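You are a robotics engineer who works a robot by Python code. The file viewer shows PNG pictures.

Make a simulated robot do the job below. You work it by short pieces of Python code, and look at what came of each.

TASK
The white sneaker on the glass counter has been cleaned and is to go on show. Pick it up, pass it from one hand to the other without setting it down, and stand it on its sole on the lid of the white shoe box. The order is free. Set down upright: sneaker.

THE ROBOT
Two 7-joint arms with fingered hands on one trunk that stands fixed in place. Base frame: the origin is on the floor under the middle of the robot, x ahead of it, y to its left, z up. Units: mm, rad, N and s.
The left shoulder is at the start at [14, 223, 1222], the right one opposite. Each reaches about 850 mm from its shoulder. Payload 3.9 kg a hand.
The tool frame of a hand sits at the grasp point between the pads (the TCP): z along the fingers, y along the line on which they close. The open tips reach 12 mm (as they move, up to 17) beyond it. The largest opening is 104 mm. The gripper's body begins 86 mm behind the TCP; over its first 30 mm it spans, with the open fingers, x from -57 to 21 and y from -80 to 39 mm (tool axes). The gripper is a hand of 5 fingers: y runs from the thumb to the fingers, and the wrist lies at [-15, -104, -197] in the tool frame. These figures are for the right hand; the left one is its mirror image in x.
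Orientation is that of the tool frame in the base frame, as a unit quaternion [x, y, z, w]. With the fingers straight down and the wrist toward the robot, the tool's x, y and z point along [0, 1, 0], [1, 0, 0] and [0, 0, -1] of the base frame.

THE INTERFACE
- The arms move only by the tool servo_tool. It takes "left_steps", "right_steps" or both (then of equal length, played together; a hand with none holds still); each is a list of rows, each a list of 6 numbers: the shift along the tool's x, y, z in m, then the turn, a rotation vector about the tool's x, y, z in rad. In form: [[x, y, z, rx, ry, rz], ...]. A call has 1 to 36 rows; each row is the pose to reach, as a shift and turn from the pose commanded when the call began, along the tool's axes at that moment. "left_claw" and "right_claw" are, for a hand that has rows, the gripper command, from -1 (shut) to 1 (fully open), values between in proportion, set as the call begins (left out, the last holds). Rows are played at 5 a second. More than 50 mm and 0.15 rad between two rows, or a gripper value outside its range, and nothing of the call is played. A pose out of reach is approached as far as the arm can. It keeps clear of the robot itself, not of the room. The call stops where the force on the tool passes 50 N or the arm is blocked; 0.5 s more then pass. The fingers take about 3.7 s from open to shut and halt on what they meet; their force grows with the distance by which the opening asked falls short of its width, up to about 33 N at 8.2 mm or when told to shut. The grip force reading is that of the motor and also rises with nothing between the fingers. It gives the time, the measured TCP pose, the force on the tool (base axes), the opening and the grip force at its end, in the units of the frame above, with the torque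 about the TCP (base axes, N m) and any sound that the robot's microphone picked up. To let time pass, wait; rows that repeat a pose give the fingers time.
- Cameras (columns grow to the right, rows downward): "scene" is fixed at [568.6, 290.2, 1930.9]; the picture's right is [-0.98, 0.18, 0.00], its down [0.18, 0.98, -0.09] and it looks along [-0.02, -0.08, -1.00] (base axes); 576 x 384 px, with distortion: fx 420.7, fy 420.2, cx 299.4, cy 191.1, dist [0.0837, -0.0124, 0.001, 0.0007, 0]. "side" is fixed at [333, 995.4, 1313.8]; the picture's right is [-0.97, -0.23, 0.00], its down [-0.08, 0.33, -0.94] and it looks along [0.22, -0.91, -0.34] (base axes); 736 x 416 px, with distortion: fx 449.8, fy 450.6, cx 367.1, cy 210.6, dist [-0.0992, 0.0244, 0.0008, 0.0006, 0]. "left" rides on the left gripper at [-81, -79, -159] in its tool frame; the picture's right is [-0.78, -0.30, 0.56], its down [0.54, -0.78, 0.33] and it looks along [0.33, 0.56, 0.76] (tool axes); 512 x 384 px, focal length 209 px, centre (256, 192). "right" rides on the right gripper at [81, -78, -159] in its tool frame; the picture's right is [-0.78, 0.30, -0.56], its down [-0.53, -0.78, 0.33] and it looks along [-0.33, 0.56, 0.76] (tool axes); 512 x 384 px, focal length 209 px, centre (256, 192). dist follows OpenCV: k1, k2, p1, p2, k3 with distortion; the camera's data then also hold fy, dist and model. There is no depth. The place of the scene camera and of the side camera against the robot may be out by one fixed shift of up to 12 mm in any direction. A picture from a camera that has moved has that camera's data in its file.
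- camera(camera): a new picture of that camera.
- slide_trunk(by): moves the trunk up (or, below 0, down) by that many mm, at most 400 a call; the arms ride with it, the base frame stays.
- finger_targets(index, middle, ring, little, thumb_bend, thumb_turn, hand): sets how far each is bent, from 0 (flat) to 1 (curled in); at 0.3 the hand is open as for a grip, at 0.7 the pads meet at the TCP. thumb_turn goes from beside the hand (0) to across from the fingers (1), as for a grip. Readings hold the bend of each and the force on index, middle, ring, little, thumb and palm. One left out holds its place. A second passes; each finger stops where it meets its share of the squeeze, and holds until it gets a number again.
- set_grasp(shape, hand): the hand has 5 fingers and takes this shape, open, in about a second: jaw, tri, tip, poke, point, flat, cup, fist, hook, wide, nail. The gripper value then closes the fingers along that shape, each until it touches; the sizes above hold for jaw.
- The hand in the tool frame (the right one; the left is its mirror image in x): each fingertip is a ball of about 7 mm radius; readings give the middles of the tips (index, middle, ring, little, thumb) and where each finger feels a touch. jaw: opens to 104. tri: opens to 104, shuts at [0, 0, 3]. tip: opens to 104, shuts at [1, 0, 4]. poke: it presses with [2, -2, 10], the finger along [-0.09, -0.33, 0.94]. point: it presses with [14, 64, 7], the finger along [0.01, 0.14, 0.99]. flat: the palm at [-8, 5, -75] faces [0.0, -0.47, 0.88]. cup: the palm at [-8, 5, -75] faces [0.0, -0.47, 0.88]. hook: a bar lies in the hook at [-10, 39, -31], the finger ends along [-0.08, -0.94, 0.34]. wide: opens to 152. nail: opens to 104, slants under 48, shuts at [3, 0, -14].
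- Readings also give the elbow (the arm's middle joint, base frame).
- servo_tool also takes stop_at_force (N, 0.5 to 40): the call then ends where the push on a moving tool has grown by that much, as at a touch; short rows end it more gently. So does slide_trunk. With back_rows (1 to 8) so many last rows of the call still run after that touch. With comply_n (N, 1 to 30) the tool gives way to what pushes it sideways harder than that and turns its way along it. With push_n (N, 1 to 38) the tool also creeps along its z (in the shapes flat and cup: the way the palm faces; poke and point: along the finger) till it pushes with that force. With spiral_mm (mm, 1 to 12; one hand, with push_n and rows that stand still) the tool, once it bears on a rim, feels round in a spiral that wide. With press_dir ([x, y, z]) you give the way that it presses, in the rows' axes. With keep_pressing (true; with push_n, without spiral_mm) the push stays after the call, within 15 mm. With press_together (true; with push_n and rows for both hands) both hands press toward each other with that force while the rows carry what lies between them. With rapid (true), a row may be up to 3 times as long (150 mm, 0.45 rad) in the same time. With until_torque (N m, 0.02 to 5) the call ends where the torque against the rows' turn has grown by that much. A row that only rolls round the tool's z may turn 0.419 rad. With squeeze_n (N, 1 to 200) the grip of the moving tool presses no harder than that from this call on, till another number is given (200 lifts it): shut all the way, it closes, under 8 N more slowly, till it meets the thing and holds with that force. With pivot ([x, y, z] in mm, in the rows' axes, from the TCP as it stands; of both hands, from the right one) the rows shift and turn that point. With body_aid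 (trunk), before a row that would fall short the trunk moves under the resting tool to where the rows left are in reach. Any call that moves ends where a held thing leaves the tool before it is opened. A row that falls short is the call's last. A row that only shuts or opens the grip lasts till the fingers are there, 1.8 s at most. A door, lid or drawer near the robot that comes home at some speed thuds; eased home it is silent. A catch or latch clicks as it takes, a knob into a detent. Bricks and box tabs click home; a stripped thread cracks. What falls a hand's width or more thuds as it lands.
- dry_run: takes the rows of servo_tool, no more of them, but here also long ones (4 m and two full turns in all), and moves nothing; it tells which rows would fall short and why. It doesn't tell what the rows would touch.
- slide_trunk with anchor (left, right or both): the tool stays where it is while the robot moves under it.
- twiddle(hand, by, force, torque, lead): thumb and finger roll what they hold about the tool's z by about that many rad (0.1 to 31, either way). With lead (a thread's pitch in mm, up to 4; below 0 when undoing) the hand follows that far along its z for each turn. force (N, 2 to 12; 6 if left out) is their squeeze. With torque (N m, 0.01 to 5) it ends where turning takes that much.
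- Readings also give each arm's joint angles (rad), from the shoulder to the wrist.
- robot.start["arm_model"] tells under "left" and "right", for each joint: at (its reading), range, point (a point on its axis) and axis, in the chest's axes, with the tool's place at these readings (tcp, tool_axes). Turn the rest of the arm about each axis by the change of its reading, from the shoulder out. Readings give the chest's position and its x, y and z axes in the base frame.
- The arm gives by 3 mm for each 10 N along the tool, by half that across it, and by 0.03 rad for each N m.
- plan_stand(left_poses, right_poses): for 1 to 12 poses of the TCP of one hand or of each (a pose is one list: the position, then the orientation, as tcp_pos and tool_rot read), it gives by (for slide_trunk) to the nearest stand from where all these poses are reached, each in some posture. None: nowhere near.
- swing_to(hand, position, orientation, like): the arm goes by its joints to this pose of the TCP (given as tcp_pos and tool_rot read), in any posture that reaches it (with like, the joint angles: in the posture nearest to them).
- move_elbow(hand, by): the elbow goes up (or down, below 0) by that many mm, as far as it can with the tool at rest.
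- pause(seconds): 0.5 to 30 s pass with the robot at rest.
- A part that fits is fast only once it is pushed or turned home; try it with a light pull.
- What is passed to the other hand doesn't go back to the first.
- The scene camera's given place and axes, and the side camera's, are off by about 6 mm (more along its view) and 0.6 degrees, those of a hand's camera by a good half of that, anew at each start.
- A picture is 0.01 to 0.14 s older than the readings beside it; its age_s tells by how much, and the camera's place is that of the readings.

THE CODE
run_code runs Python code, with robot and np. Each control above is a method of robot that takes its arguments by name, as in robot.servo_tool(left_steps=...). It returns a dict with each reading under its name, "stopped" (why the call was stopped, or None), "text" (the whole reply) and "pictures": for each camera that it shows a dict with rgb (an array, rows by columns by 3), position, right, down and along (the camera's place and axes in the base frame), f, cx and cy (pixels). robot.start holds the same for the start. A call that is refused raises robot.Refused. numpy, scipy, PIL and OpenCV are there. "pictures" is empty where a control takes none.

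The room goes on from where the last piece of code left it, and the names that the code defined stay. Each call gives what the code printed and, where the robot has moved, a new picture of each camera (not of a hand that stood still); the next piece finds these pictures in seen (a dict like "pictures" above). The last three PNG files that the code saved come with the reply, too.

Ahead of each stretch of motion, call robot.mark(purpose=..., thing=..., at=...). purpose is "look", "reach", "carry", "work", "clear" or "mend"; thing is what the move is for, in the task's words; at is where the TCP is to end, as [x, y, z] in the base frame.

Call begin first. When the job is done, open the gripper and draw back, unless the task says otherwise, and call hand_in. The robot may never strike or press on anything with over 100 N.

Request:
begin()

```text
The code runs in /workdir/runs/start0.
clock: 0.0
left_tcp_pos: [364.8, 454.0, 1172.1]
left_tool_rot: [0.706, 0.708, 0.0, 0.001]
left_wrist_force: [-0.4, 0.7, -0.6]
left_torque: [0.0, 0.02, 0.0]
left_grip_width: 103.7
left_finger_force: 0.1
left_shape: jaw
left_bend: [0.3, 0.3, 0.3, 0.3, 0.3, 0.97]
left_finger forces: [0.0, 0.0, 0.1, 0.0, 0.0, 0.1]
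left_fingertips: [[-6.2, 58.0, 3.3], [10.8, 58.8, 4.1], [28.2, 59.8, 0.0], [43.0, 56.2, -19.2], [0.2, -59.2, 2.3]]
left_joint angles: [0.415, 1.286, 0.36, 1.995, 1.356, -1.778, 0.318]
left_elbow: [67.8, 539.3, 1150.2]
right_tcp_pos: [366.0, 46.2, 1170.6]
right_tool_rot: [0.707, 0.707, 0.0, 0.0]
right_wrist_force: [0.4, 0.2, 0.0]
right_torque: [0.05, 0.04, 0.0]
right_grip_width: 103.7
right_finger_force: 0.1
right_shape: jaw
right_bend: [0.3, 0.3, 0.3, 0.3, 0.3, 0.97]
right_finger forces: [0.0, 0.0, 0.1, 0.0, 0.0, 0.0]
right_fingertips: [[6.0, 58.6, 2.9], [-11.4, 58.8, 4.0], [-28.3, 59.4, -0.2], [-43.1, 56.2, -18.5], [1.0, -59.1, 1.9]]
right_joint angles: [2.169, 0.213, -1.618, 1.969, -1.648, 1.536, -1.381]
right_elbow: [284.3, -272.5, 1400.6]
trunk travel left (down, up): [-336.0, 55.0]
chest position: [-26.2, 3.0, 1222.3]
chest axes: [[0.9999, 0.0004, -0.0128], [-0.0004, 1.0, -0.0022], [0.0128, 0.0022, 0.9999]]
at 0 s; pictures: scene, right, left, side
```

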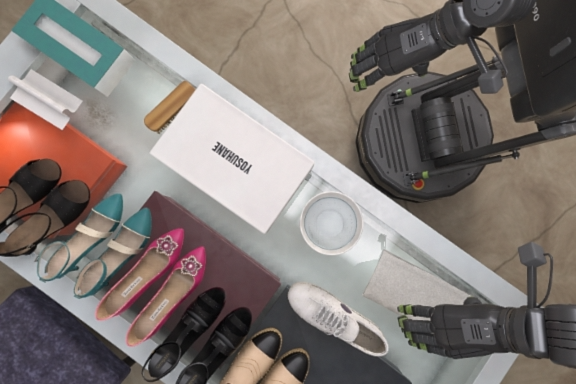

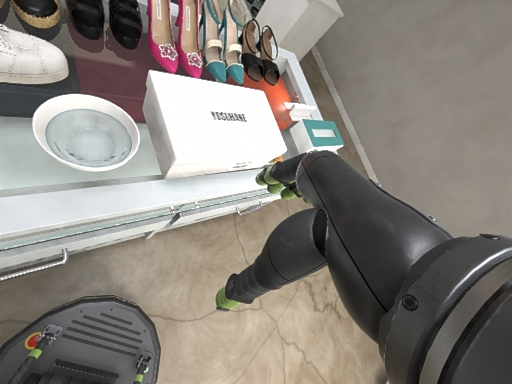

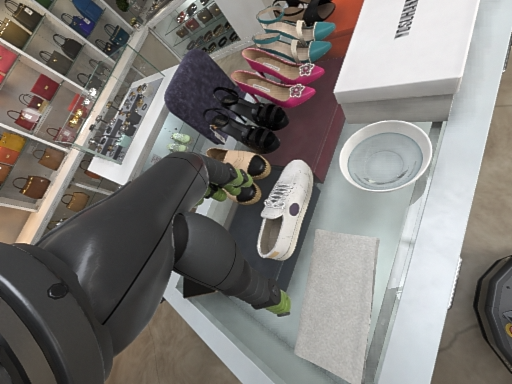

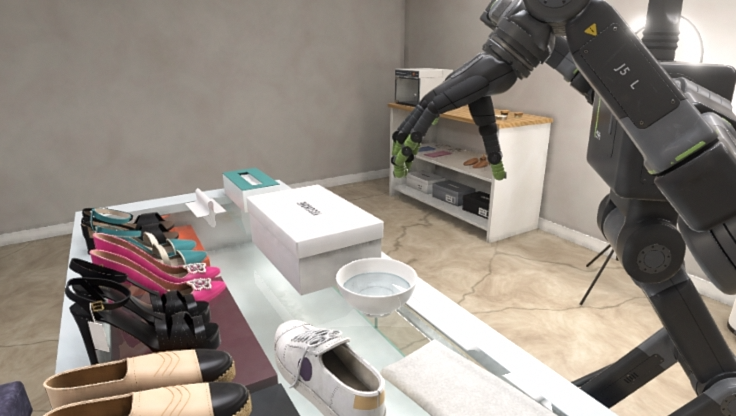

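```python
import cv2, json
from PIL import Image
S=robot.start
print(S.keys())
for k,v in S['pictures'].items():
    print(k,{a:(b if a!='rgb' else b.shape) for a,b in v.items()})
print(json.dumps(S['arm_model']))
def crop(p,box,s,name):
    im=Image.fromarray(p['rgb']).crop(box); im=im.resize((im.width*s,im.height*s),Image.LANCZOS); im.save(name)
P0=S['pictures']
crop(P0['scene'],(256,240,448,384),6,'a.png')
crop(P0['side'],(240,280,440,416),6,'b.png')
crop(P0['left'],(220,130,380,290),6,'c.png')
```

```text
dict_keys(['stopped', 'text', 'clock', 'left_tcp_pos', 'left_tool_rot', 'left_wrist_force', 'left_torque', 'left_grip_width', 'left_finger_force', 'left_shape', 'left_bend', 'left_finger forces', 'left_fingertips', 'left_joint angles', 'left_elbow', 'right_tcp_pos', 'right_tool_rot', 'right_wrist_force', 'right_torque', 'right_grip_width', 'right_finger_force', 'right_shape', 'right_bend', 'right_finger forces', 'right_fingertips', 'right_joint angles', 'right_elbow', 'trunk travel left (down, up)', 'chest position', 'chest axes', 'pictures', 'arm_model'])
scene {'position': array([ 568.6,  290.2, 1930.9]), 'right': array([-0.984 ,  0.1781,  0.    ]), 'down': array([ 0.1774,  0.9804, -0.0851]), 'along': array([-0.0152, -0.0838, -0.9964]), 'f': 420.7, 'cx': 299.4, 'cy': 191.1, 'fy': 420.2, 'dist': array([ 0.0837, -0.0124,  0.001 ,  0.0007,  0.    ]), 'model': 'radial', 'age_s': 0.093, 'rgb': (384, 576, 3)}
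right {'position': array([ 286.9,  128.5, 1332. ]), 'right': array([ 0.2969, -0.775 ,  0.5579]), 'down': array([-0.7757, -0.5364, -0.3323]), 'along': array([ 0.5568, -0.3341, -0.7605]), 'f': 208.7, 'cx': 256.0, 'cy': 192.0, 'age_s': 0.052, 'rgb': (384, 512, 3)}
left {'position': array([ 285.7,  371.8, 1329.2]), 'right': array([-0.2944, -0.7773, -0.556 ]), 'down': array([-0.7774,  0.5332, -0.3338]), 'along': array([ 0.5558,  0.3339, -0.7613]), 'f': 208.7, 'cx': 256.0, 'cy': 192.0, 'age_s': 0.044, 'rgb': (384, 512, 3)}
side {'position': array([ 333. ,  995.4, 1313.8]), 'right': array([-0.9721, -0.2347,  0.    ]), 'down': array([-0.0804,  0.333 , -0.9395]), 'along': array([ 0.2205, -0.9132, -0.3426]), 'f': 449.8, 'cx': 367.1, 'cy': 210.6, 'fy': 450.6, 'dist': array([-0.0992,  0.0244,  0.0008,  0.0006,  0.    ]), 'model': 'radial', 'age_s': 0.057, 'rgb': (416, 736, 3)}
{"left": {"at": [0.41521, 1.28543, 0.35936, 1.99526, 1.35647, -1.77779, 0.31678], "range": [[-1.15192, 2.96706], [-0.40143, 2.56563], [-2.56563, 2.56563], [0.03491, 2.51327], [-2.86234, 2.86234], [-2.00713, 2.00713], [-3.00197, 3.00197]], "point": [[39.6, 150.9, 0.9], [39.6, 220.4, 1.1], [50.8, 314.8, -24.0], [91.2, 536.9, -68.9], [158.2, 525.5, 2.9], [283.6, 462.5, 153.2], [317.2, 462.6, 109.7]], "axis": [[0.0, -1.0, -0.0022], [0.9149, -0.0009, 0.4036], [-0.1136, -0.9601, 0.2555], [0.6843, -0.262, -0.6805], [-0.6096, 0.3066, -0.731], [-0.2455, -0.9499, -0.1936], [-0.6123, -0.0029, 0.7906]], "slides": [false, false, false, false, false, false, false], "tcp": [390.6, 448.1, -42.7], "tool_axes": [[-0.0008, 1.0, 0.003], [0.9999, 0.0008, 0.0132], [0.0132, 0.003, -0.9999]]}, "right": {"at": [2.17032, 0.21223, -1.61809, 1.96943, -1.64724, 1.53641, -1.38125], "range": [[-1.15192, 2.96706], [-0.40143, 2.56563], [-2.56563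, 2.56563], [0.03491, 2.51327], [-2.86234, 2.86234], [-2.00713, 2.00713], [-3.00197, 3.00197]], "point": [[39.6, -156.2, 0.3], [39.6, -225.7, 0.1], [118.9, -246.5, 54.3], [308.0, -275.6, 182.4], [312.0, -176.9, 179.8], [285.6, 25.0, 151.3], [319.2, 25.2, 107.8]], "axis": [[0.0, -1.0, -0.0022], [0.5644, 0.0018, -0.8255], [0.8069, -0.2119, 0.5513], [-0.5556, 0.0445, 0.8303], [-0.1285, 0.982, -0.1386], [-0.7767, -0.1865, -0.6016], [0.6119, 0.0035, -0.791]], "slides": [false, false, false, false, false, false, false], "tcp": [392.5, 40.9, -44.6], "tool_axes": [[-0.0006, 1.0, 0.004], [0.9999, 0.0005, 0.0126], [0.0126, 0.004, -0.9999]]}}
at 0 s; pictures: a.png, b.png, c.png
```

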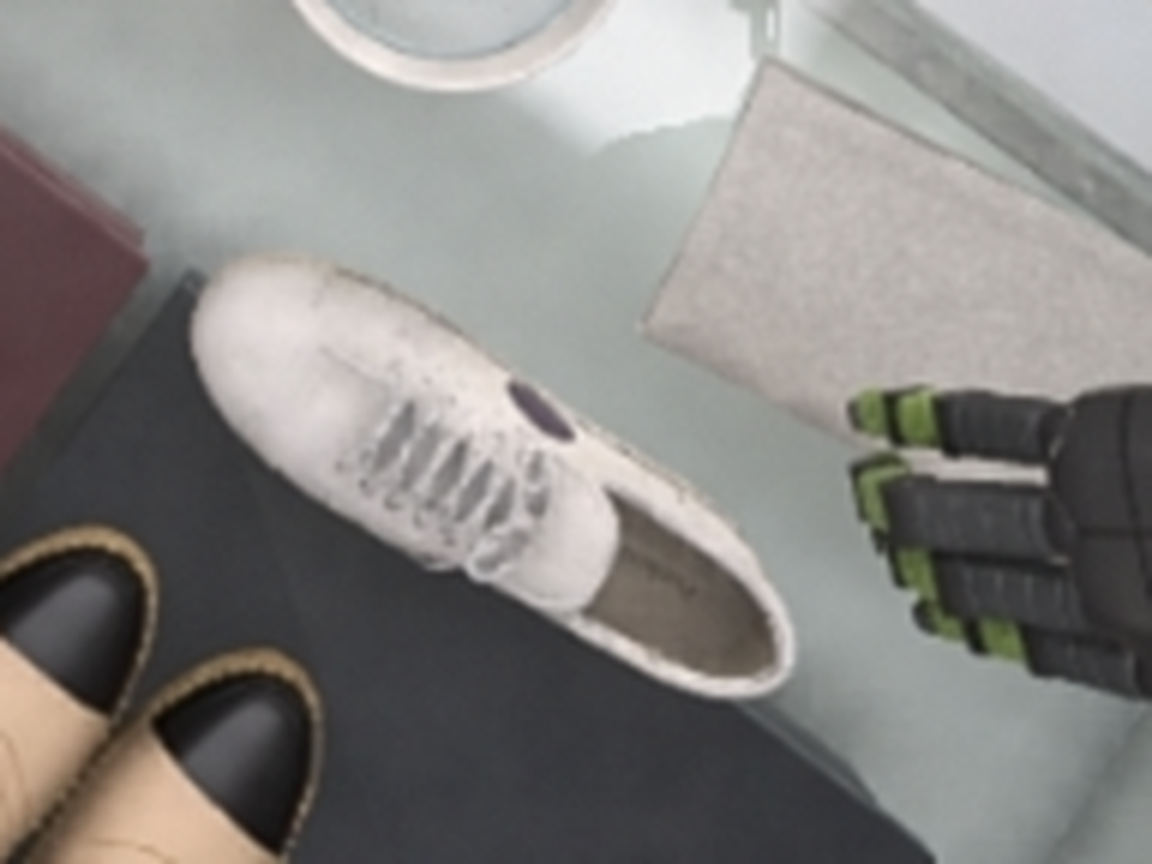

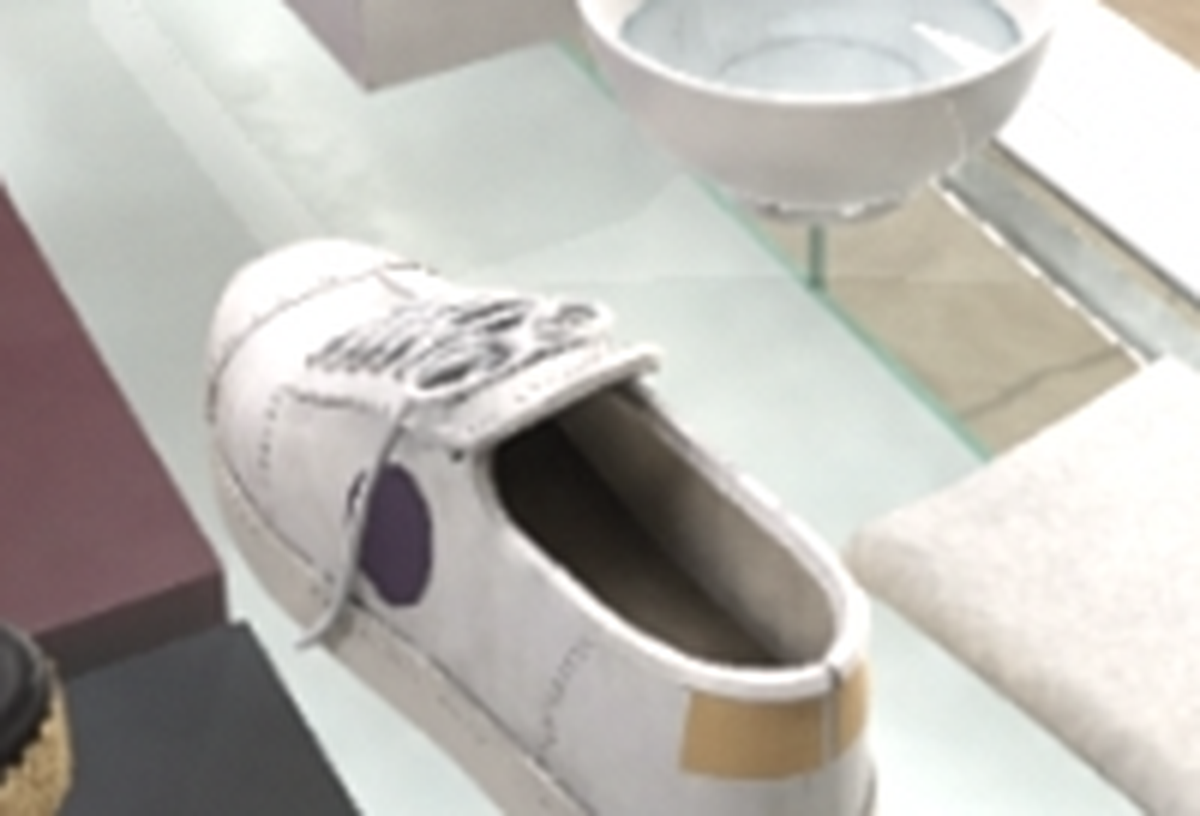

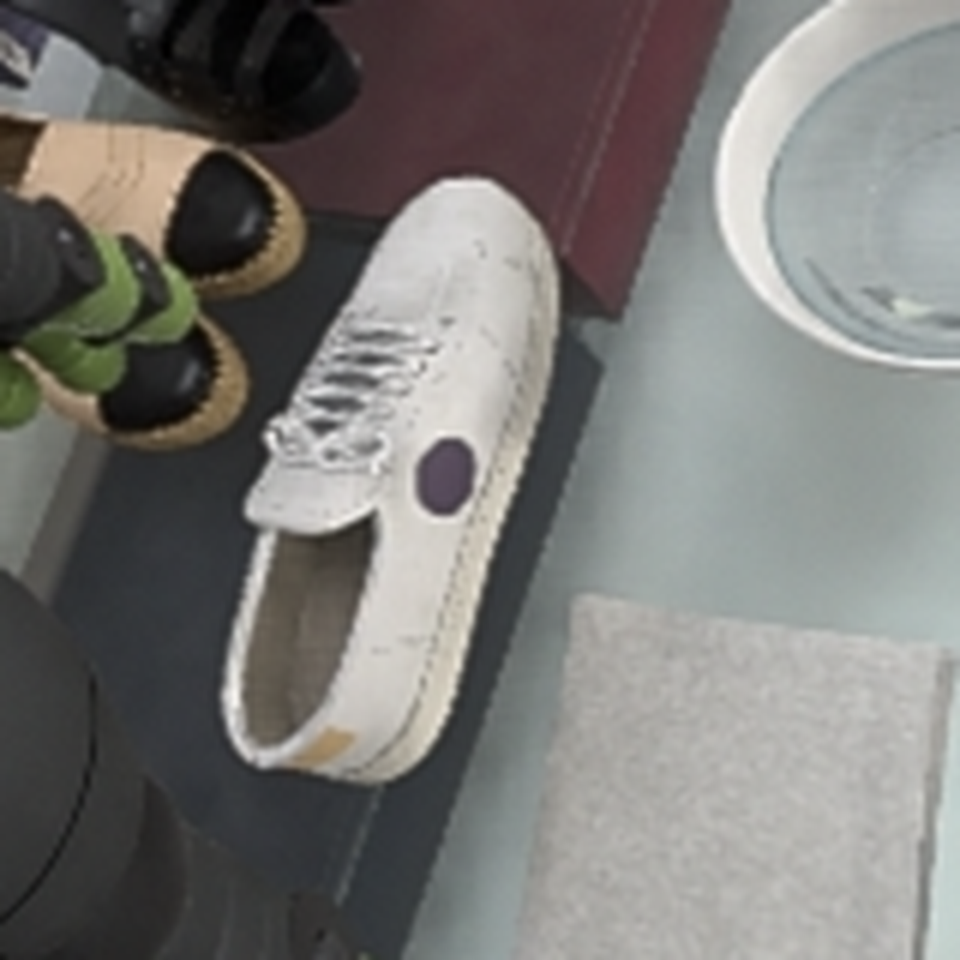

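```python
crop(P0['scene'],(136,70,376,260),5,'a.png')
crop(P0['side'],(220,160,440,330),5,'b.png')
crop(P0['right'],(120,50,320,200),5,'c.png')
```

```text
at 0 s; pictures: a.png, b.png, c.png
```

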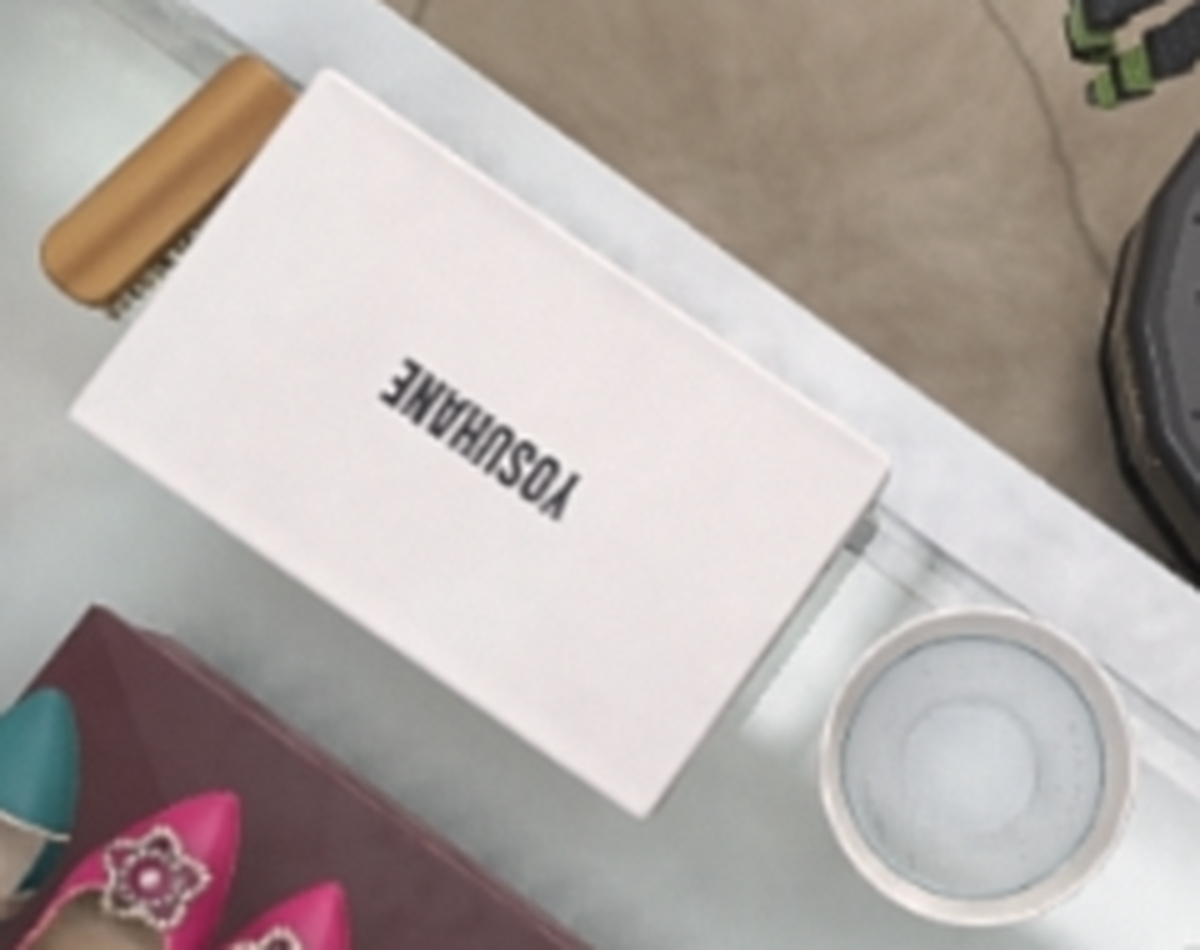

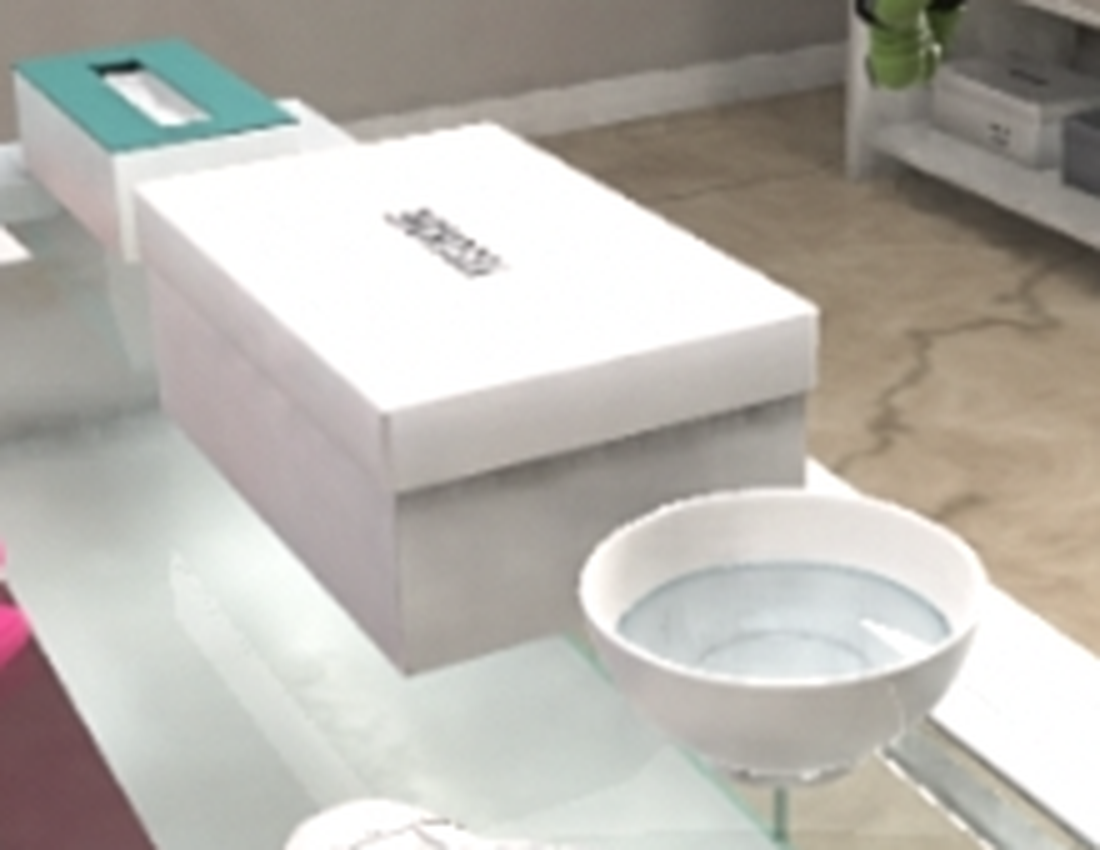

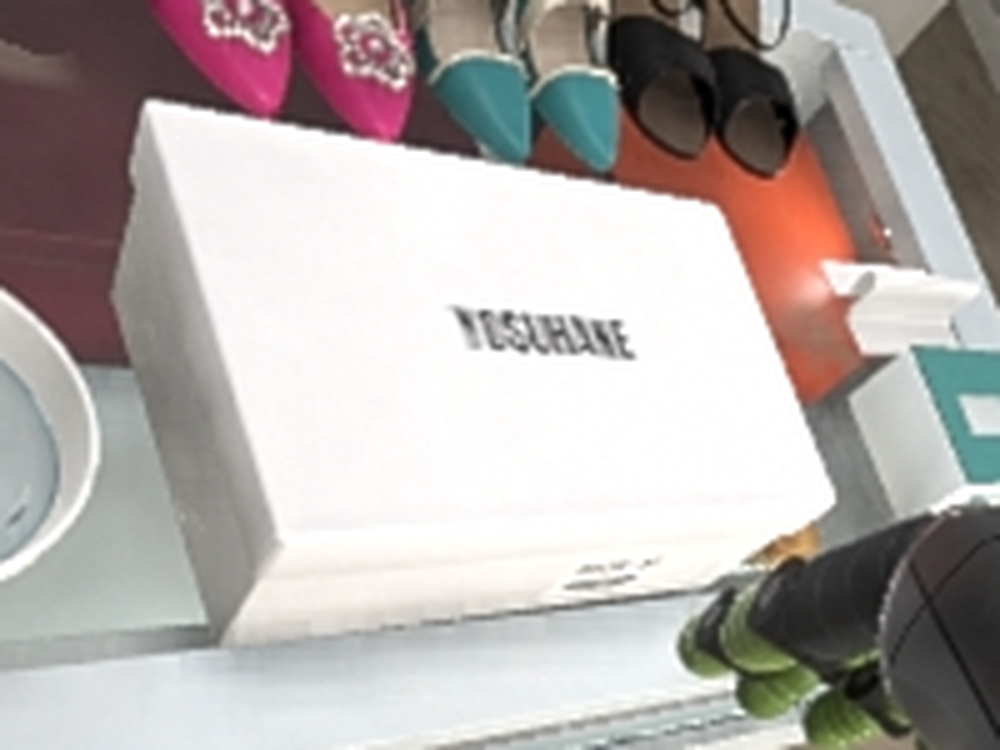

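```python
np.set_printoptions(precision=1,suppress=True)
def ray(p,u,v):
    K=np.array([[p['f'],0,p['cx']],[0,p.get('fy',p['f']),p['cy']],[0,0,1.]])
    d=np.array(p.get('dist',np.zeros(5)),float)
    x,y=cv2.undistortPoints(np.array([[[u,v]]],float),K,d)[0,0]
    r=x*p['right']+y*p['down']+p['along']
    return np.array(p['position'],float), r/np.linalg.norm(r)
def proj(p,X):
    X=np.atleast_2d(np.array(X,float))-p['position']
    C=np.stack([X@p['right'],X@p['down'],X@p['along']],1)
    K=np.array([[p['f'],0,p['cx']],[0,p.get('fy',p['f']),p['cy']],[0,0,1.]])
    d=np.array(p.get('dist',np.zeros(5)),float)
    return cv2.projectPoints(C,np.zeros(3),np.zeros(3),K,d)[0][:,0]
def tri(obs):
    A=np.zeros((3,3));b=np.zeros(3);R=[]
    for p,u,v in obs:
        o,r=ray(p,u,v);M=np.eye(3)-np.outer(r,r);A+=M;b+=M@o;R.append((o,M))
    X=np.linalg.solve(A,b)
    return X,np.array([np.linalg.norm(M@(X-o)) for o,M in R])
def onz(p,u,v,z):
    o,r=ray(p,u,v);return o+r*(z-o[2])/r[2]
sc,sd,L0,R0=P0['scene'],P0['side'],P0['left'],P0['right']
def c(p,x0,y0,s): return lambda u,v:(p,x0+u/s-0.5,y0+v/s-0.5)
a=c(sc,136,70,5);b=c(sd,220,160,5);r=c(R0,120,50,5)
box={}
box['farleft']=tri([a(643,820),b(385,412),r(146,99)])
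box['nearleft']=tri([a(890,465),b(817,310),r(280,540)])
box['nearright']=tri([a(322,66),b(490,122),r(835,495)])
box['farright']=tri([a(68,413),b(133,186),r(718,203)])
for k,v in box.items(): print(k,v)
print('bottom',tri([b(408,675),r(110,298)]))
a=c(sc,256,240,6);b=c(sd,240,280,6);l=c(L0,220,130,6)
print('cloth corner',tri([a(640,328),b(850,545),l(575,595)]))
print('cloth corner2',tri([a(768,57),b(1165,357),l(945,648)]))
print('dot',tri([a(541,410),l(446,476)]))
print('heel top',tri([a(783,678),b(835,668),l(252,762)]))
print('tongue L',tri([a(565,612),b(450,445),l(247,515)]))
print('tongue R',tri([a(610,495),b(655,355),l(375,505)]))
print('toe',tri([a(200,295),b(290,245),l(480,180)]))
```

```text
farleft (array([644.8, 287.7, 975.6]), array([5.3, 6.2, 1.5]))
nearleft (array([507.4, 149.6, 975.1]), array([3.3, 3.6, 0.6]))
nearright (array([731. , -73.5, 976.4]), array([6. , 5.8, 6. ]))
farright (array([868. ,  63.5, 975.6]), array([6.4, 7.2, 4.4]))
bottom (array([639.1, 281.6, 861.1]), array([1.2, 1.2]))
cloth corner (array([442.5, 473.5, 870.3]), array([6.6, 4.5, 4.7]))
cloth corner2 (array([371.5, 376.2, 869.1]), array([4.5, 0.7, 4.6]))
dot (array([495.3, 490.8, 905.3]), array([6.3, 6.3]))
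heel top (array([422.4, 592.4, 938.7]), array([9.8, 5.9, 7.2]))
tongue L (array([505.2, 555.5, 948.5]), array([6.3, 3.1, 6.6]))
tongue R (array([478. , 511.9, 947.6]), array([11.3,  2.7, 10.9]))
toe (array([611.8, 423.1, 895.7]), array([11.3,  7.3,  5. ]))
at 0 s; pictures: none, as the robot has not moved
```

```python
from scipy.spatial.transform import Rotation as Ro
from PIL import ImageDraw
def tips(S,h):
    return np.array(S[h+'_tcp_pos'])+Ro.from_quat(S[h+'_tool_rot']).apply(np.array(S[h+'_fingertips']))
def ov(p,box,s,name,pts,rad=3):
    im=Image.fromarray(p['rgb']).crop(box); im=im.resize((im.width*s,im.height*s),Image.LANCZOS)
    d=ImageDraw.Draw(im)
    for u,v in proj(p,pts):
        x=(u+.5-box[0])*s;y=(v+.5-box[1])*s
        d.ellipse((x-rad,y-rad,x+rad,y+rad),fill='red')
    if name: im.save(name)
    return im
T=np.vstack([tips(S,'left'),tips(S,'right')])
i1=ov(sc,(330,30,420,110),7,None,T);i2=ov(sc,(380,285,470,365),7,None,T)
im=Image.new('RGB',(1260,560));im.paste(i1,(0,0));im.paste(i2,(630,0));im.save('a.png')
ov(sd,(370,90,530,200),7,'b.png',T)
i1=ov(L0,(170,140,320,330),4,None,T[:5]);i2=ov(R0,(190,140,340,330),4,None,T[5:])
im=Image.new('RGB',(1200,760));im.paste(i1,(0,0));im.paste(i2,(600,0));im.save('c.png')
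```

```text
at 0 s; pictures: a.png, b.png, c.png
```

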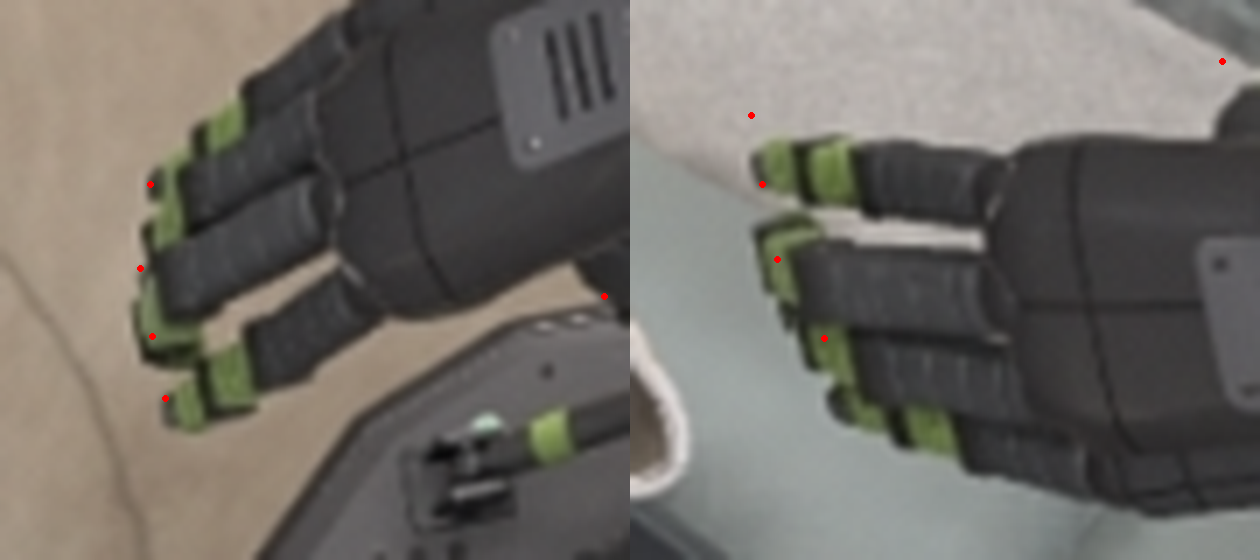

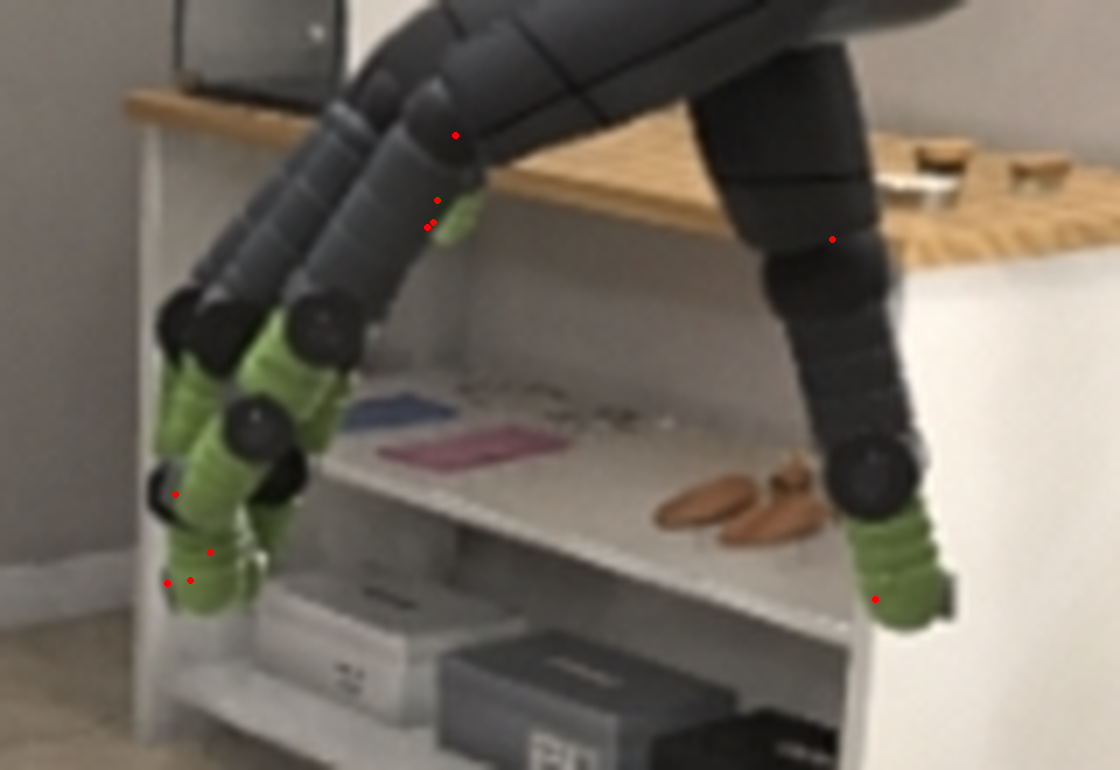

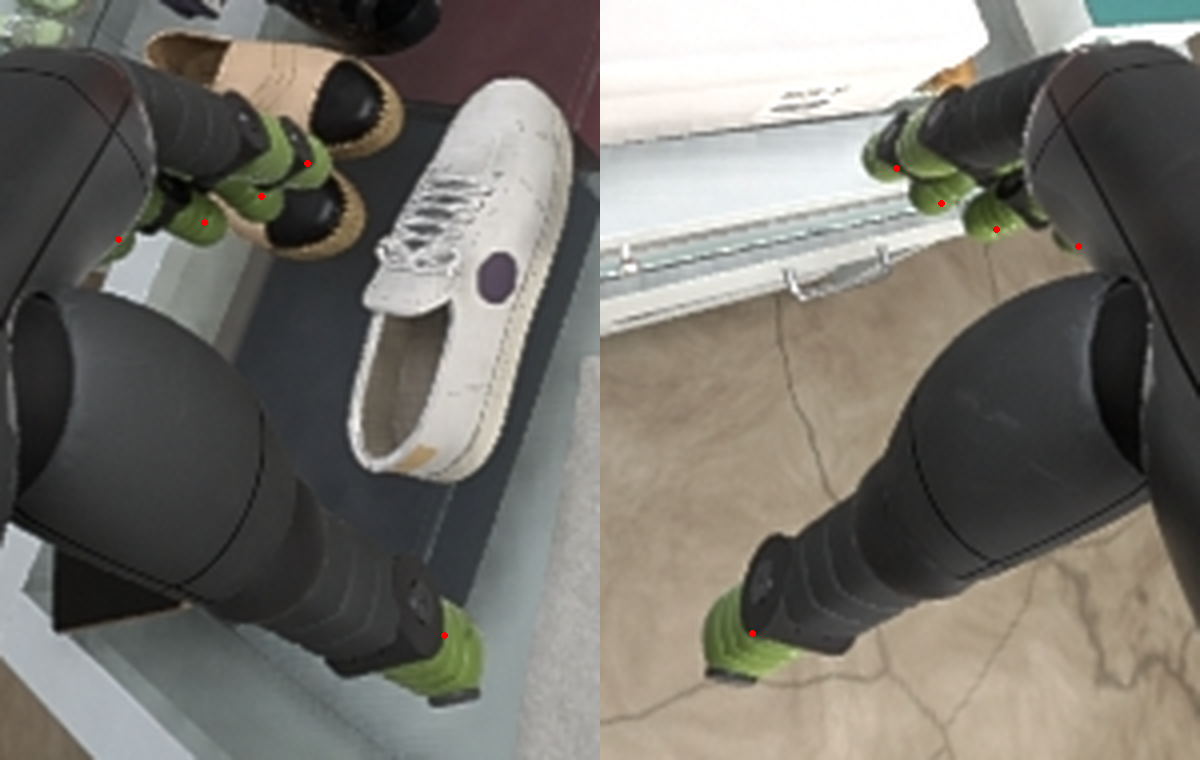

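```python
from scipy.optimize import least_squares
crop(L0,(300,0,500,150),6,'a.png')
def adj(p,x):
    q=dict(p);R=Ro.from_rotvec(x[3:6])
    q['position']=p['position']+x[:3]
    for k in('right','down','along'): q[k]=R.apply(p[k])
    return q
def cc(n,x0,y0,s): return lambda u,v:(n,x0+u/s-0.5,y0+v/s-0.5)
a=cc('scene',136,70,5);b=cc('side',220,160,5);r=cc('right',120,50,5)
a2=cc('scene',256,240,6);b2=cc('side',240,280,6);l2=cc('left',220,130,6)
pts={'farleft':[a(643,820),b(385,412),r(146,99)],'nearleft':[a(890,465),b(817,310),r(280,540)],
'nearright':[a(322,66),b(490,122),r(835,495)],'farright':[a(68,413),b(133,186),r(718,203)],
'bottom':[b(408,675),r(110,298)],'logo':[a(480,440),b(445,243),r(543,334)],
'cloth1':[a2(640,328),b2(850,545),l2(575,595)],'cloth2':[a2(768,57),b2(1165,357),l2(945,648)],
'heel':[a2(783,678),b2(835,668),l2(252,762)],'tL':[a2(565,612),b2(450,445),l2(247,515)],'dot':[a2(541,410),l2(446,476)]}
known=[(T[0],cc('scene',380,285,7)(778-630,167)),(T[5],cc('scene',330,30,7)(187,408)),(T[3],cc('scene',380,285,7)(855-630,405)),
(T[4],cc('side',370,90,7)(905,592)),(T[5],cc('side',370,90,7)(452,228))]
names=['scene','side','left','right']
def solve(pts,known):
    X0=np.array([tri([(P0[n],u,v) for n,u,v in o])[0] for o in pts.values()])
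    def res(x):
        C={n:adj(P0[n],x[6*i:6*i+6]) for i,n in enumerate(names)}
        X=x[24:].reshape(-1,3);e=[]
        for Xi,o in zip(X,pts.values()):
            for n,u,v in o: e+=list((proj(C[n],Xi)[0]-[u,v])/0.7)
        for Xi,(n,u,v) in known: e+=list((proj(C[n],Xi)[0]-[u,v])/1.0)
        for i,n in enumerate(names):
            sp,sr=(9,0.008) if i<2 else (2.5,0.005)
            e+=list(x[6*i:6*i+3]/sp)+list(x[6*i+3:6*i+6]/sr)
        return np.array(e)
    o=least_squares(res,np.r_[np.zeros(24),X0.ravel()],x_scale='jac',loss='soft_l1')
    return o
o=solve(pts,known);x=o.x
C={n:adj(P0[n],x[6*i:6*i+6]) for i,n in enumerate(names)}
for i,n in enumerate(names): print(n,x[6*i:6*i+3],np.degrees(x[6*i+3:6*i+6]))
for k,ob in pts.items(): print(k,tri([(C[n],u,v) for n,u,v in ob]))
print(o.fun)
```

```text
scene [  1.2  -9.6 -20. ] [0.1 0.  0.3]
side [ 3.9  3.5 -1.3] [-0.1 -0.1  0.1]
left [ 0.7 -0.4  0.4] [-0.  -0.1  0.1]
right [ 0.3 -2.6  0.2] [-0.3  0.  -0.4]
farleft (array([648.8, 282. , 972. ]), array([0.5, 1.2, 1.6]))
nearleft (array([511.8, 144. , 971.2]), array([1. , 0.6, 0.9]))
nearright (array([734.4, -77.4, 974.2]), array([1.1, 0.1, 1.1]))
farright (array([870.9,  59.3, 973.1]), array([0.8, 1. , 1.2]))
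bottom (array([647.2, 276.5, 854.6]), array([0.8, 0.8]))
logo (array([691.8, 102.4, 971.4]), array([1. , 0.7, 1.5]))
cloth1 (array([446.2, 468.8, 864.1]), array([0.8, 1.1, 1. ]))
cloth2 (array([375.4, 370.8, 862.2]), array([1.1, 1.9, 0.9]))
heel (array([425.5, 587.5, 933. ]), array([1.8, 1.9, 0.5]))
tL (array([508.7, 551. , 943.7]), array([6.1, 7.3, 1.5]))
dot (array([495.5, 483.6, 908.4]), array([0.4, 0.4]))
[-0.2 -0.2 -0.6 -0.6 -1.   0.7  0.5 -0.5 -0.1  0.4  0.1 -0.6  0.   0.5
 -0.1 -0.1  0.5  0.4 -0.3  0.3  0.1 -0.5 -0.4  0.6  0.3  0.3  0.3 -0.5
  0.4  0.2 -0.   0.3  1.  -0.2  0.5  0.3 -0.8 -0.1  0.8  0.3 -0.5  0.2
  1.7  0.1 -0.2 -0.7  1.4 -0.9 -1.4 -0.1 -0.   0.8 -3.5  1.2  8.4  0.2
 -0.1 -0.9 -0.1 -0.3 -0.2  0.2 -0.1  0.3  0.3 -0.4 -0.4 -0.6  0.1  0.
 -0.5 -0.2  0.1 -1.1 -2.2  0.2  0.1  0.7  0.4  0.4 -0.1 -0.1 -0.3  0.2
  0.3 -0.2  0.2 -0.2 -0.3  0.2  0.1 -1.   0.1 -1.   0.1 -1.3]
at 0 s; pictures: a.png
```

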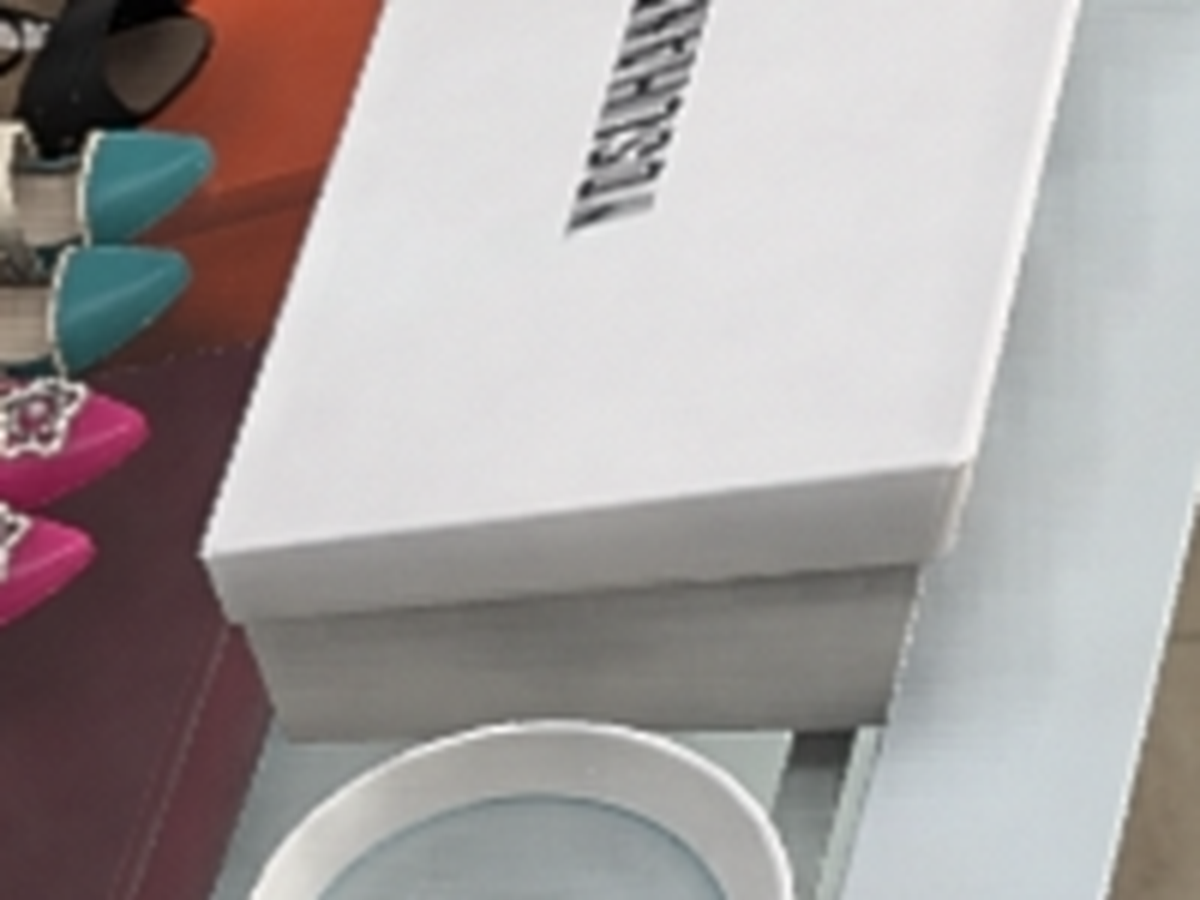

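```python
l=cc('left',300,0,6)
pts['farleft'].append(l(202,555));pts['nearleft'].append(l(962,463));pts['bottom'].append(l(286,742))
pts['bottom2']=[l(887,726),r(222,647)]
pts['Y']=[l(568,237),a(563,521),r(450,306)]
del pts['tL']
o=solve(pts,known);x=o.x
C={n:adj(P0[n],x[6*i:6*i+6]) for i,n in enumerate(names)}
CX=x.copy()
for i,n in enumerate(names): print(n,x[6*i:6*i+3],np.degrees(x[6*i+3:6*i+6]))
for k,ob in pts.items(): print(k,tri([(C[n],u,v) for n,u,v in ob]))
# silhouettes
sil={'scene':[a2(*q)[1:] for q in [(192,330),(200,290),(225,262),(270,252),(330,262),(400,295),(470,345),(540,392),(620,440),(690,485),(740,535),(775,595),(796,640),(790,678),(755,698),(700,695),(640,672),(560,622),(480,582),(420,562),(340,515),(270,465),(215,400)]],
'left':[l2(*q)[1:] for q in [(445,178),(490,180),(530,210),(555,250),(562,300),(552,370),(525,460),(495,545),(472,630),(455,710),(425,760),(385,783),(330,778),(255,768),(230,740),(222,690),(235,610),(255,535),(245,510),(270,455),(290,400),(345,310),(385,230),(415,195)]],
'side':[b2(*q)[1:] for q in [(210,400),(212,320),(240,270),(300,240),(370,242),(430,272),(480,295),(600,302),(612,340),(660,350),(660,395),(720,450),(800,515),(850,575),(868,630),(868,740),(878,816),(880,1000),(700,1000),(500,816),(400,720),(320,645),(250,560),(215,480)]]}
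g=np.stack(np.meshgrid(np.arange(380,680,2.),np.arange(380,640,2.),np.arange(854,980,2.),indexing='ij'),-1).reshape(-1,3)
from matplotlib.path import Path
for n in sil:
    g=g[Path(np.array(sil[n])).contains_points(proj(C[n],g))]
m=g[:,:2].mean(0);u,s,vt=np.linalg.svd(g[::5,:2]-m,full_matrices=False)
ax=vt[0]*np.sign(vt[0,0]);nn=np.array([-ax[1],ax[0]]);print(m,np.degrees(np.arctan2(ax[1],ax[0])))
sl=(g[:,:2]-m)@ax;w=(g[:,:2]-m)@nn
print(sl.min(),sl.max())
for s0 in range(-140,141,20):
    k=abs(sl-s0)<2
    if k.any():
        print(s0,'top',g[k,2].max(),[ (z,int(w[k&(g[:,2]==z)].min()),int(w[k&(g[:,2]==z)].max())) for z in (860,876,890,904,920,930) if (k&(g[:,2]==z)).any()])
```

```text
scene [  0.5 -10.  -19.4] [ 0.1 -0.   0.3]
side [6.  8.1 0.8] [ 0.  -0.2 -0.1]
left [ 2.1  0.3 -1.5] [-0.1 -0.   0.3]
right [-0.1 -3.1  0.4] [-0.2  0.  -0.4]
farleft (array([649.7, 282. , 971.8]), array([0.9, 1.1, 1.2, 0.7]))
nearleft (array([511.9, 143.7, 970.8]), array([1.2, 0.5, 0.8, 0.5]))
nearright (array([734.6, -77.8, 973.9]), array([1. , 0.3, 1.1]))
farright (array([871.6,  59.1, 973.1]), array([0.8, 0.8, 0.9]))
bottom (array([648.9, 277.2, 854.2]), array([0.4, 1.9, 1.5]))
logo (array([692.3, 102.2, 971.2]), array([0.9, 0.8, 1.6]))
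cloth1 (array([446.8, 469.6, 862.4]), array([1.1, 0.3, 1.2]))
cloth2 (array([375.8, 371.4, 860.6]), array([1.6, 2. , 0.8]))
heel (array([426.1, 588.4, 931.2]), array([1.1, 0.8, 0.5]))
dot (array([495.6, 484.4, 906.9]), array([0., 0.]))
bottom2 (array([516.7, 142.2, 853.3]), array([0.7, 0.7]))
Y (array([662.1, 144.5, 974.1]), array([0.4, 0.3, 0.7]))
Traceback (most recent call last):
  File "code6", line 17, in <module>
    from matplotlib.path import Path
ModuleNotFoundError: No module named 'matplotlib'
at 0 s; pictures: none, as the robot has not moved
```

```python
def inside(poly,uv):
    M=np.zeros((4000,6000),np.uint8);cv2.fillPoly(M,[np.round(np.array(poly)*8).astype(np.int32)],1)
    i=np.clip(np.round(uv*8).astype(int),0,[5999,3999]);return M[i[:,1],i[:,0]]>0
for n in sil:
    g=g[inside(sil[n],proj(C[n],g))]
m=g[:,:2].mean(0);u,s,vt=np.linalg.svd(g[::5,:2]-m,full_matrices=False)
ax=vt[0]*np.sign(vt[0,0]);nn=np.array([-ax[1],ax[0]]);print(m,np.degrees(np.arctan2(ax[1],ax[0])))
sl=(g[:,:2]-m)@ax;w=(g[:,:2]-m)@nn
print(sl.min(),sl.max())
for s0 in range(-140,141,15):
    k=abs(sl-s0)<2
    if k.any():
        print(s0,'top',g[k,2].max(),[ (z,int(w[k&(g[:,2]==z)].min()),int(w[k&(g[:,2]==z)].max())) for z in (860,876,890,904,920,930) if (k&(g[:,2]==z)).any()])
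print('bowl',tri([(C['scene'],)+a(978,765)[1:],(C['side'],)+b(785,580)[1:]]))
```

```text
[515.7 513.4] -40.389665528462565
-121.79697644848429 138.64498529590637
-110 top 954.0 [(860, -20, 30), (876, -20, 29), (890, -17, 26), (904, -17, 20), (920, -16, 16), (930, -14, 13)]
-95 top 960.0 [(860, -28, 32), (876, -28, 33), (890, -28, 29), (904, -28, 26), (920, -25, 23), (930, -21, 20)]
-80 top 962.0 [(860, -32, 34), (876, -32, 34), (890, -34, 32), (904, -34, 29), (920, -29, 25), (930, -24, 22)]
-65 top 962.0 [(860, -35, 35), (876, -36, 34), (890, -38, 31), (904, -38, 29), (920, -32, 27), (930, -24, 24)]
-50 top 968.0 [(860, -35, 37), (876, -36, 34), (890, -38, 31), (904, -39, 30), (920, -30, 27), (930, -23, 24)]
-35 top 972.0 [(860, -34, 38), (876, -37, 36), (890, -37, 33), (904, -39, 30), (920, -30, 27), (930, -23, 24)]
-20 top 966.0 [(860, -34, 40), (876, -37, 36), (890, -38, 34), (904, -40, 31), (920, -30, 29), (930, -24, 26)]
-5 top 960.0 [(860, -35, 42), (876, -37, 39), (890, -38, 36), (904, -40, 33), (920, -36, 29), (930, -31, 28)]
10 top 954.0 [(860, -35, 42), (876, -37, 42), (890, -38, 39), (904, -39, 36), (920, -36, 33), (930, -29, 28)]
25 top 950.0 [(860, -36, 44), (876, -38, 43), (890, -39, 41), (904, -41, 38), (920, -38, 32), (930, -23, 25)]
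40 top 946.0 [(860, -38, 44), (876, -39, 44), (890, -40, 41), (904, -40, 38), (920, -29, 28), (930, -9, 20)]
55 top 940.0 [(860, -39, 44), (876, -40, 42), (890, -42, 40), (904, -42, 36), (920, -16, 23), (930, -5, 14)]
70 top 934.0 [(860, -39, 43), (876, -40, 41), (890, -41, 39), (904, -30, 30), (920, -10, 19), (930, 0, 10)]
85 top 926.0 [(860, -37, 40), (876, -40, 39), (890, -40, 37), (904, -24, 27), (920, -6, 15)]
100 top 918.0 [(860, -35, 35), (876, -38, 35), (890, -34, 32), (904, -20, 23)]
115 top 908.0 [(860, -29, 29), (876, -32, 26), (890, -29, 26), (904, -9, 18)]
130 top 898.0 [(860, -21, 17), (876, -23, 15), (890, -21, 14)]
bowl (array([494.3, 284.4, 920.1]), array([0.2, 0.2]))
at 0 s; pictures: none, as the robot has not moved
```

```python
ZG=853.5;ZL=972.3
def shoeR(yaw): return Ro.from_euler('z',yaw,degrees=True)   # shoe frame: x heel->toe, y far side, z up; origin on the sole
Rdown=Ro.from_matrix(np.array([[-1,0,0],[0,1,0],[0,0,-1.]]).T)
def grip(s,h,tilt,pitch=0,w=1.5):
    # tilt>0: wrist leans toward the toe; pitch>0: wrist leans toward the robot
    return np.array([s,w,h],float), Ro.from_euler('x',pitch,degrees=True)*Ro.from_euler('y',tilt,degrees=True)*Rdown
def world(sh,gp): return sh[0]+sh[1].apply(gp[0]), sh[1]*gp[1]
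def pl(P): return [float(v) for v in list(P[0])+list(P[1].as_quat())]
sh0=(np.array([m[0],m[1],ZG]),shoeR(-40.4))
gl=grip(-45,35,-20)
print('pick',np.array(pl(world(sh0,gl))),robot.plan_stand(left_poses=[pl(world(sh0,gl))])['text'])
bc=np.array([692,101.8,ZL]);bax=np.array([.7071,-.7071,0]);bn=np.array([.7071,.7071,0])
for yaw in(-45,-60):
  for tilt in(0,10,20):
    for off in (0,20):
        sh=(bc-(8+off*0.5)*bax-off*bn,shoeR(yaw));P=world(sh,grip(25,25,tilt))
        wr=P[0]+P[1].apply([-15,-104,-197])
        print(yaw,tilt,off,P[0],round(np.linalg.norm(wr-[14,-223,1222])),robot.plan_stand(right_poses=[pl(P)])['text'])
```

```text
pick [482.4 543.7 888.5   0.3   0.9  -0.1   0.2] by: 0.0
-45 0 0 [705.1  90.8 997.3] 669 by: None
-45 0 20 [683.9  83.8 997.3] 647 by: None
-45 10 0 [705.1  90.8 997.3] 685 by: None
-45 10 20 [683.9  83.8 997.3] 662 by: None
-45 20 0 [705.1  90.8 997.3] 701 by: None
-45 20 20 [683.9  83.8 997.3] 679 by: None
-60 0 0 [700.1  86.6 997.3] 652 by: None
-60 0 20 [678.9  79.5 997.3] 630 by: None
-60 10 0 [700.1  86.6 997.3] 658 by: None
-60 10 20 [678.9  79.5 997.3] 635 by: None
-60 20 0 [700.1  86.6 997.3] 665 by: None
-60 20 20 [678.9  79.5 997.3] 643 by: None
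at 0 s; pictures: scene, side
```

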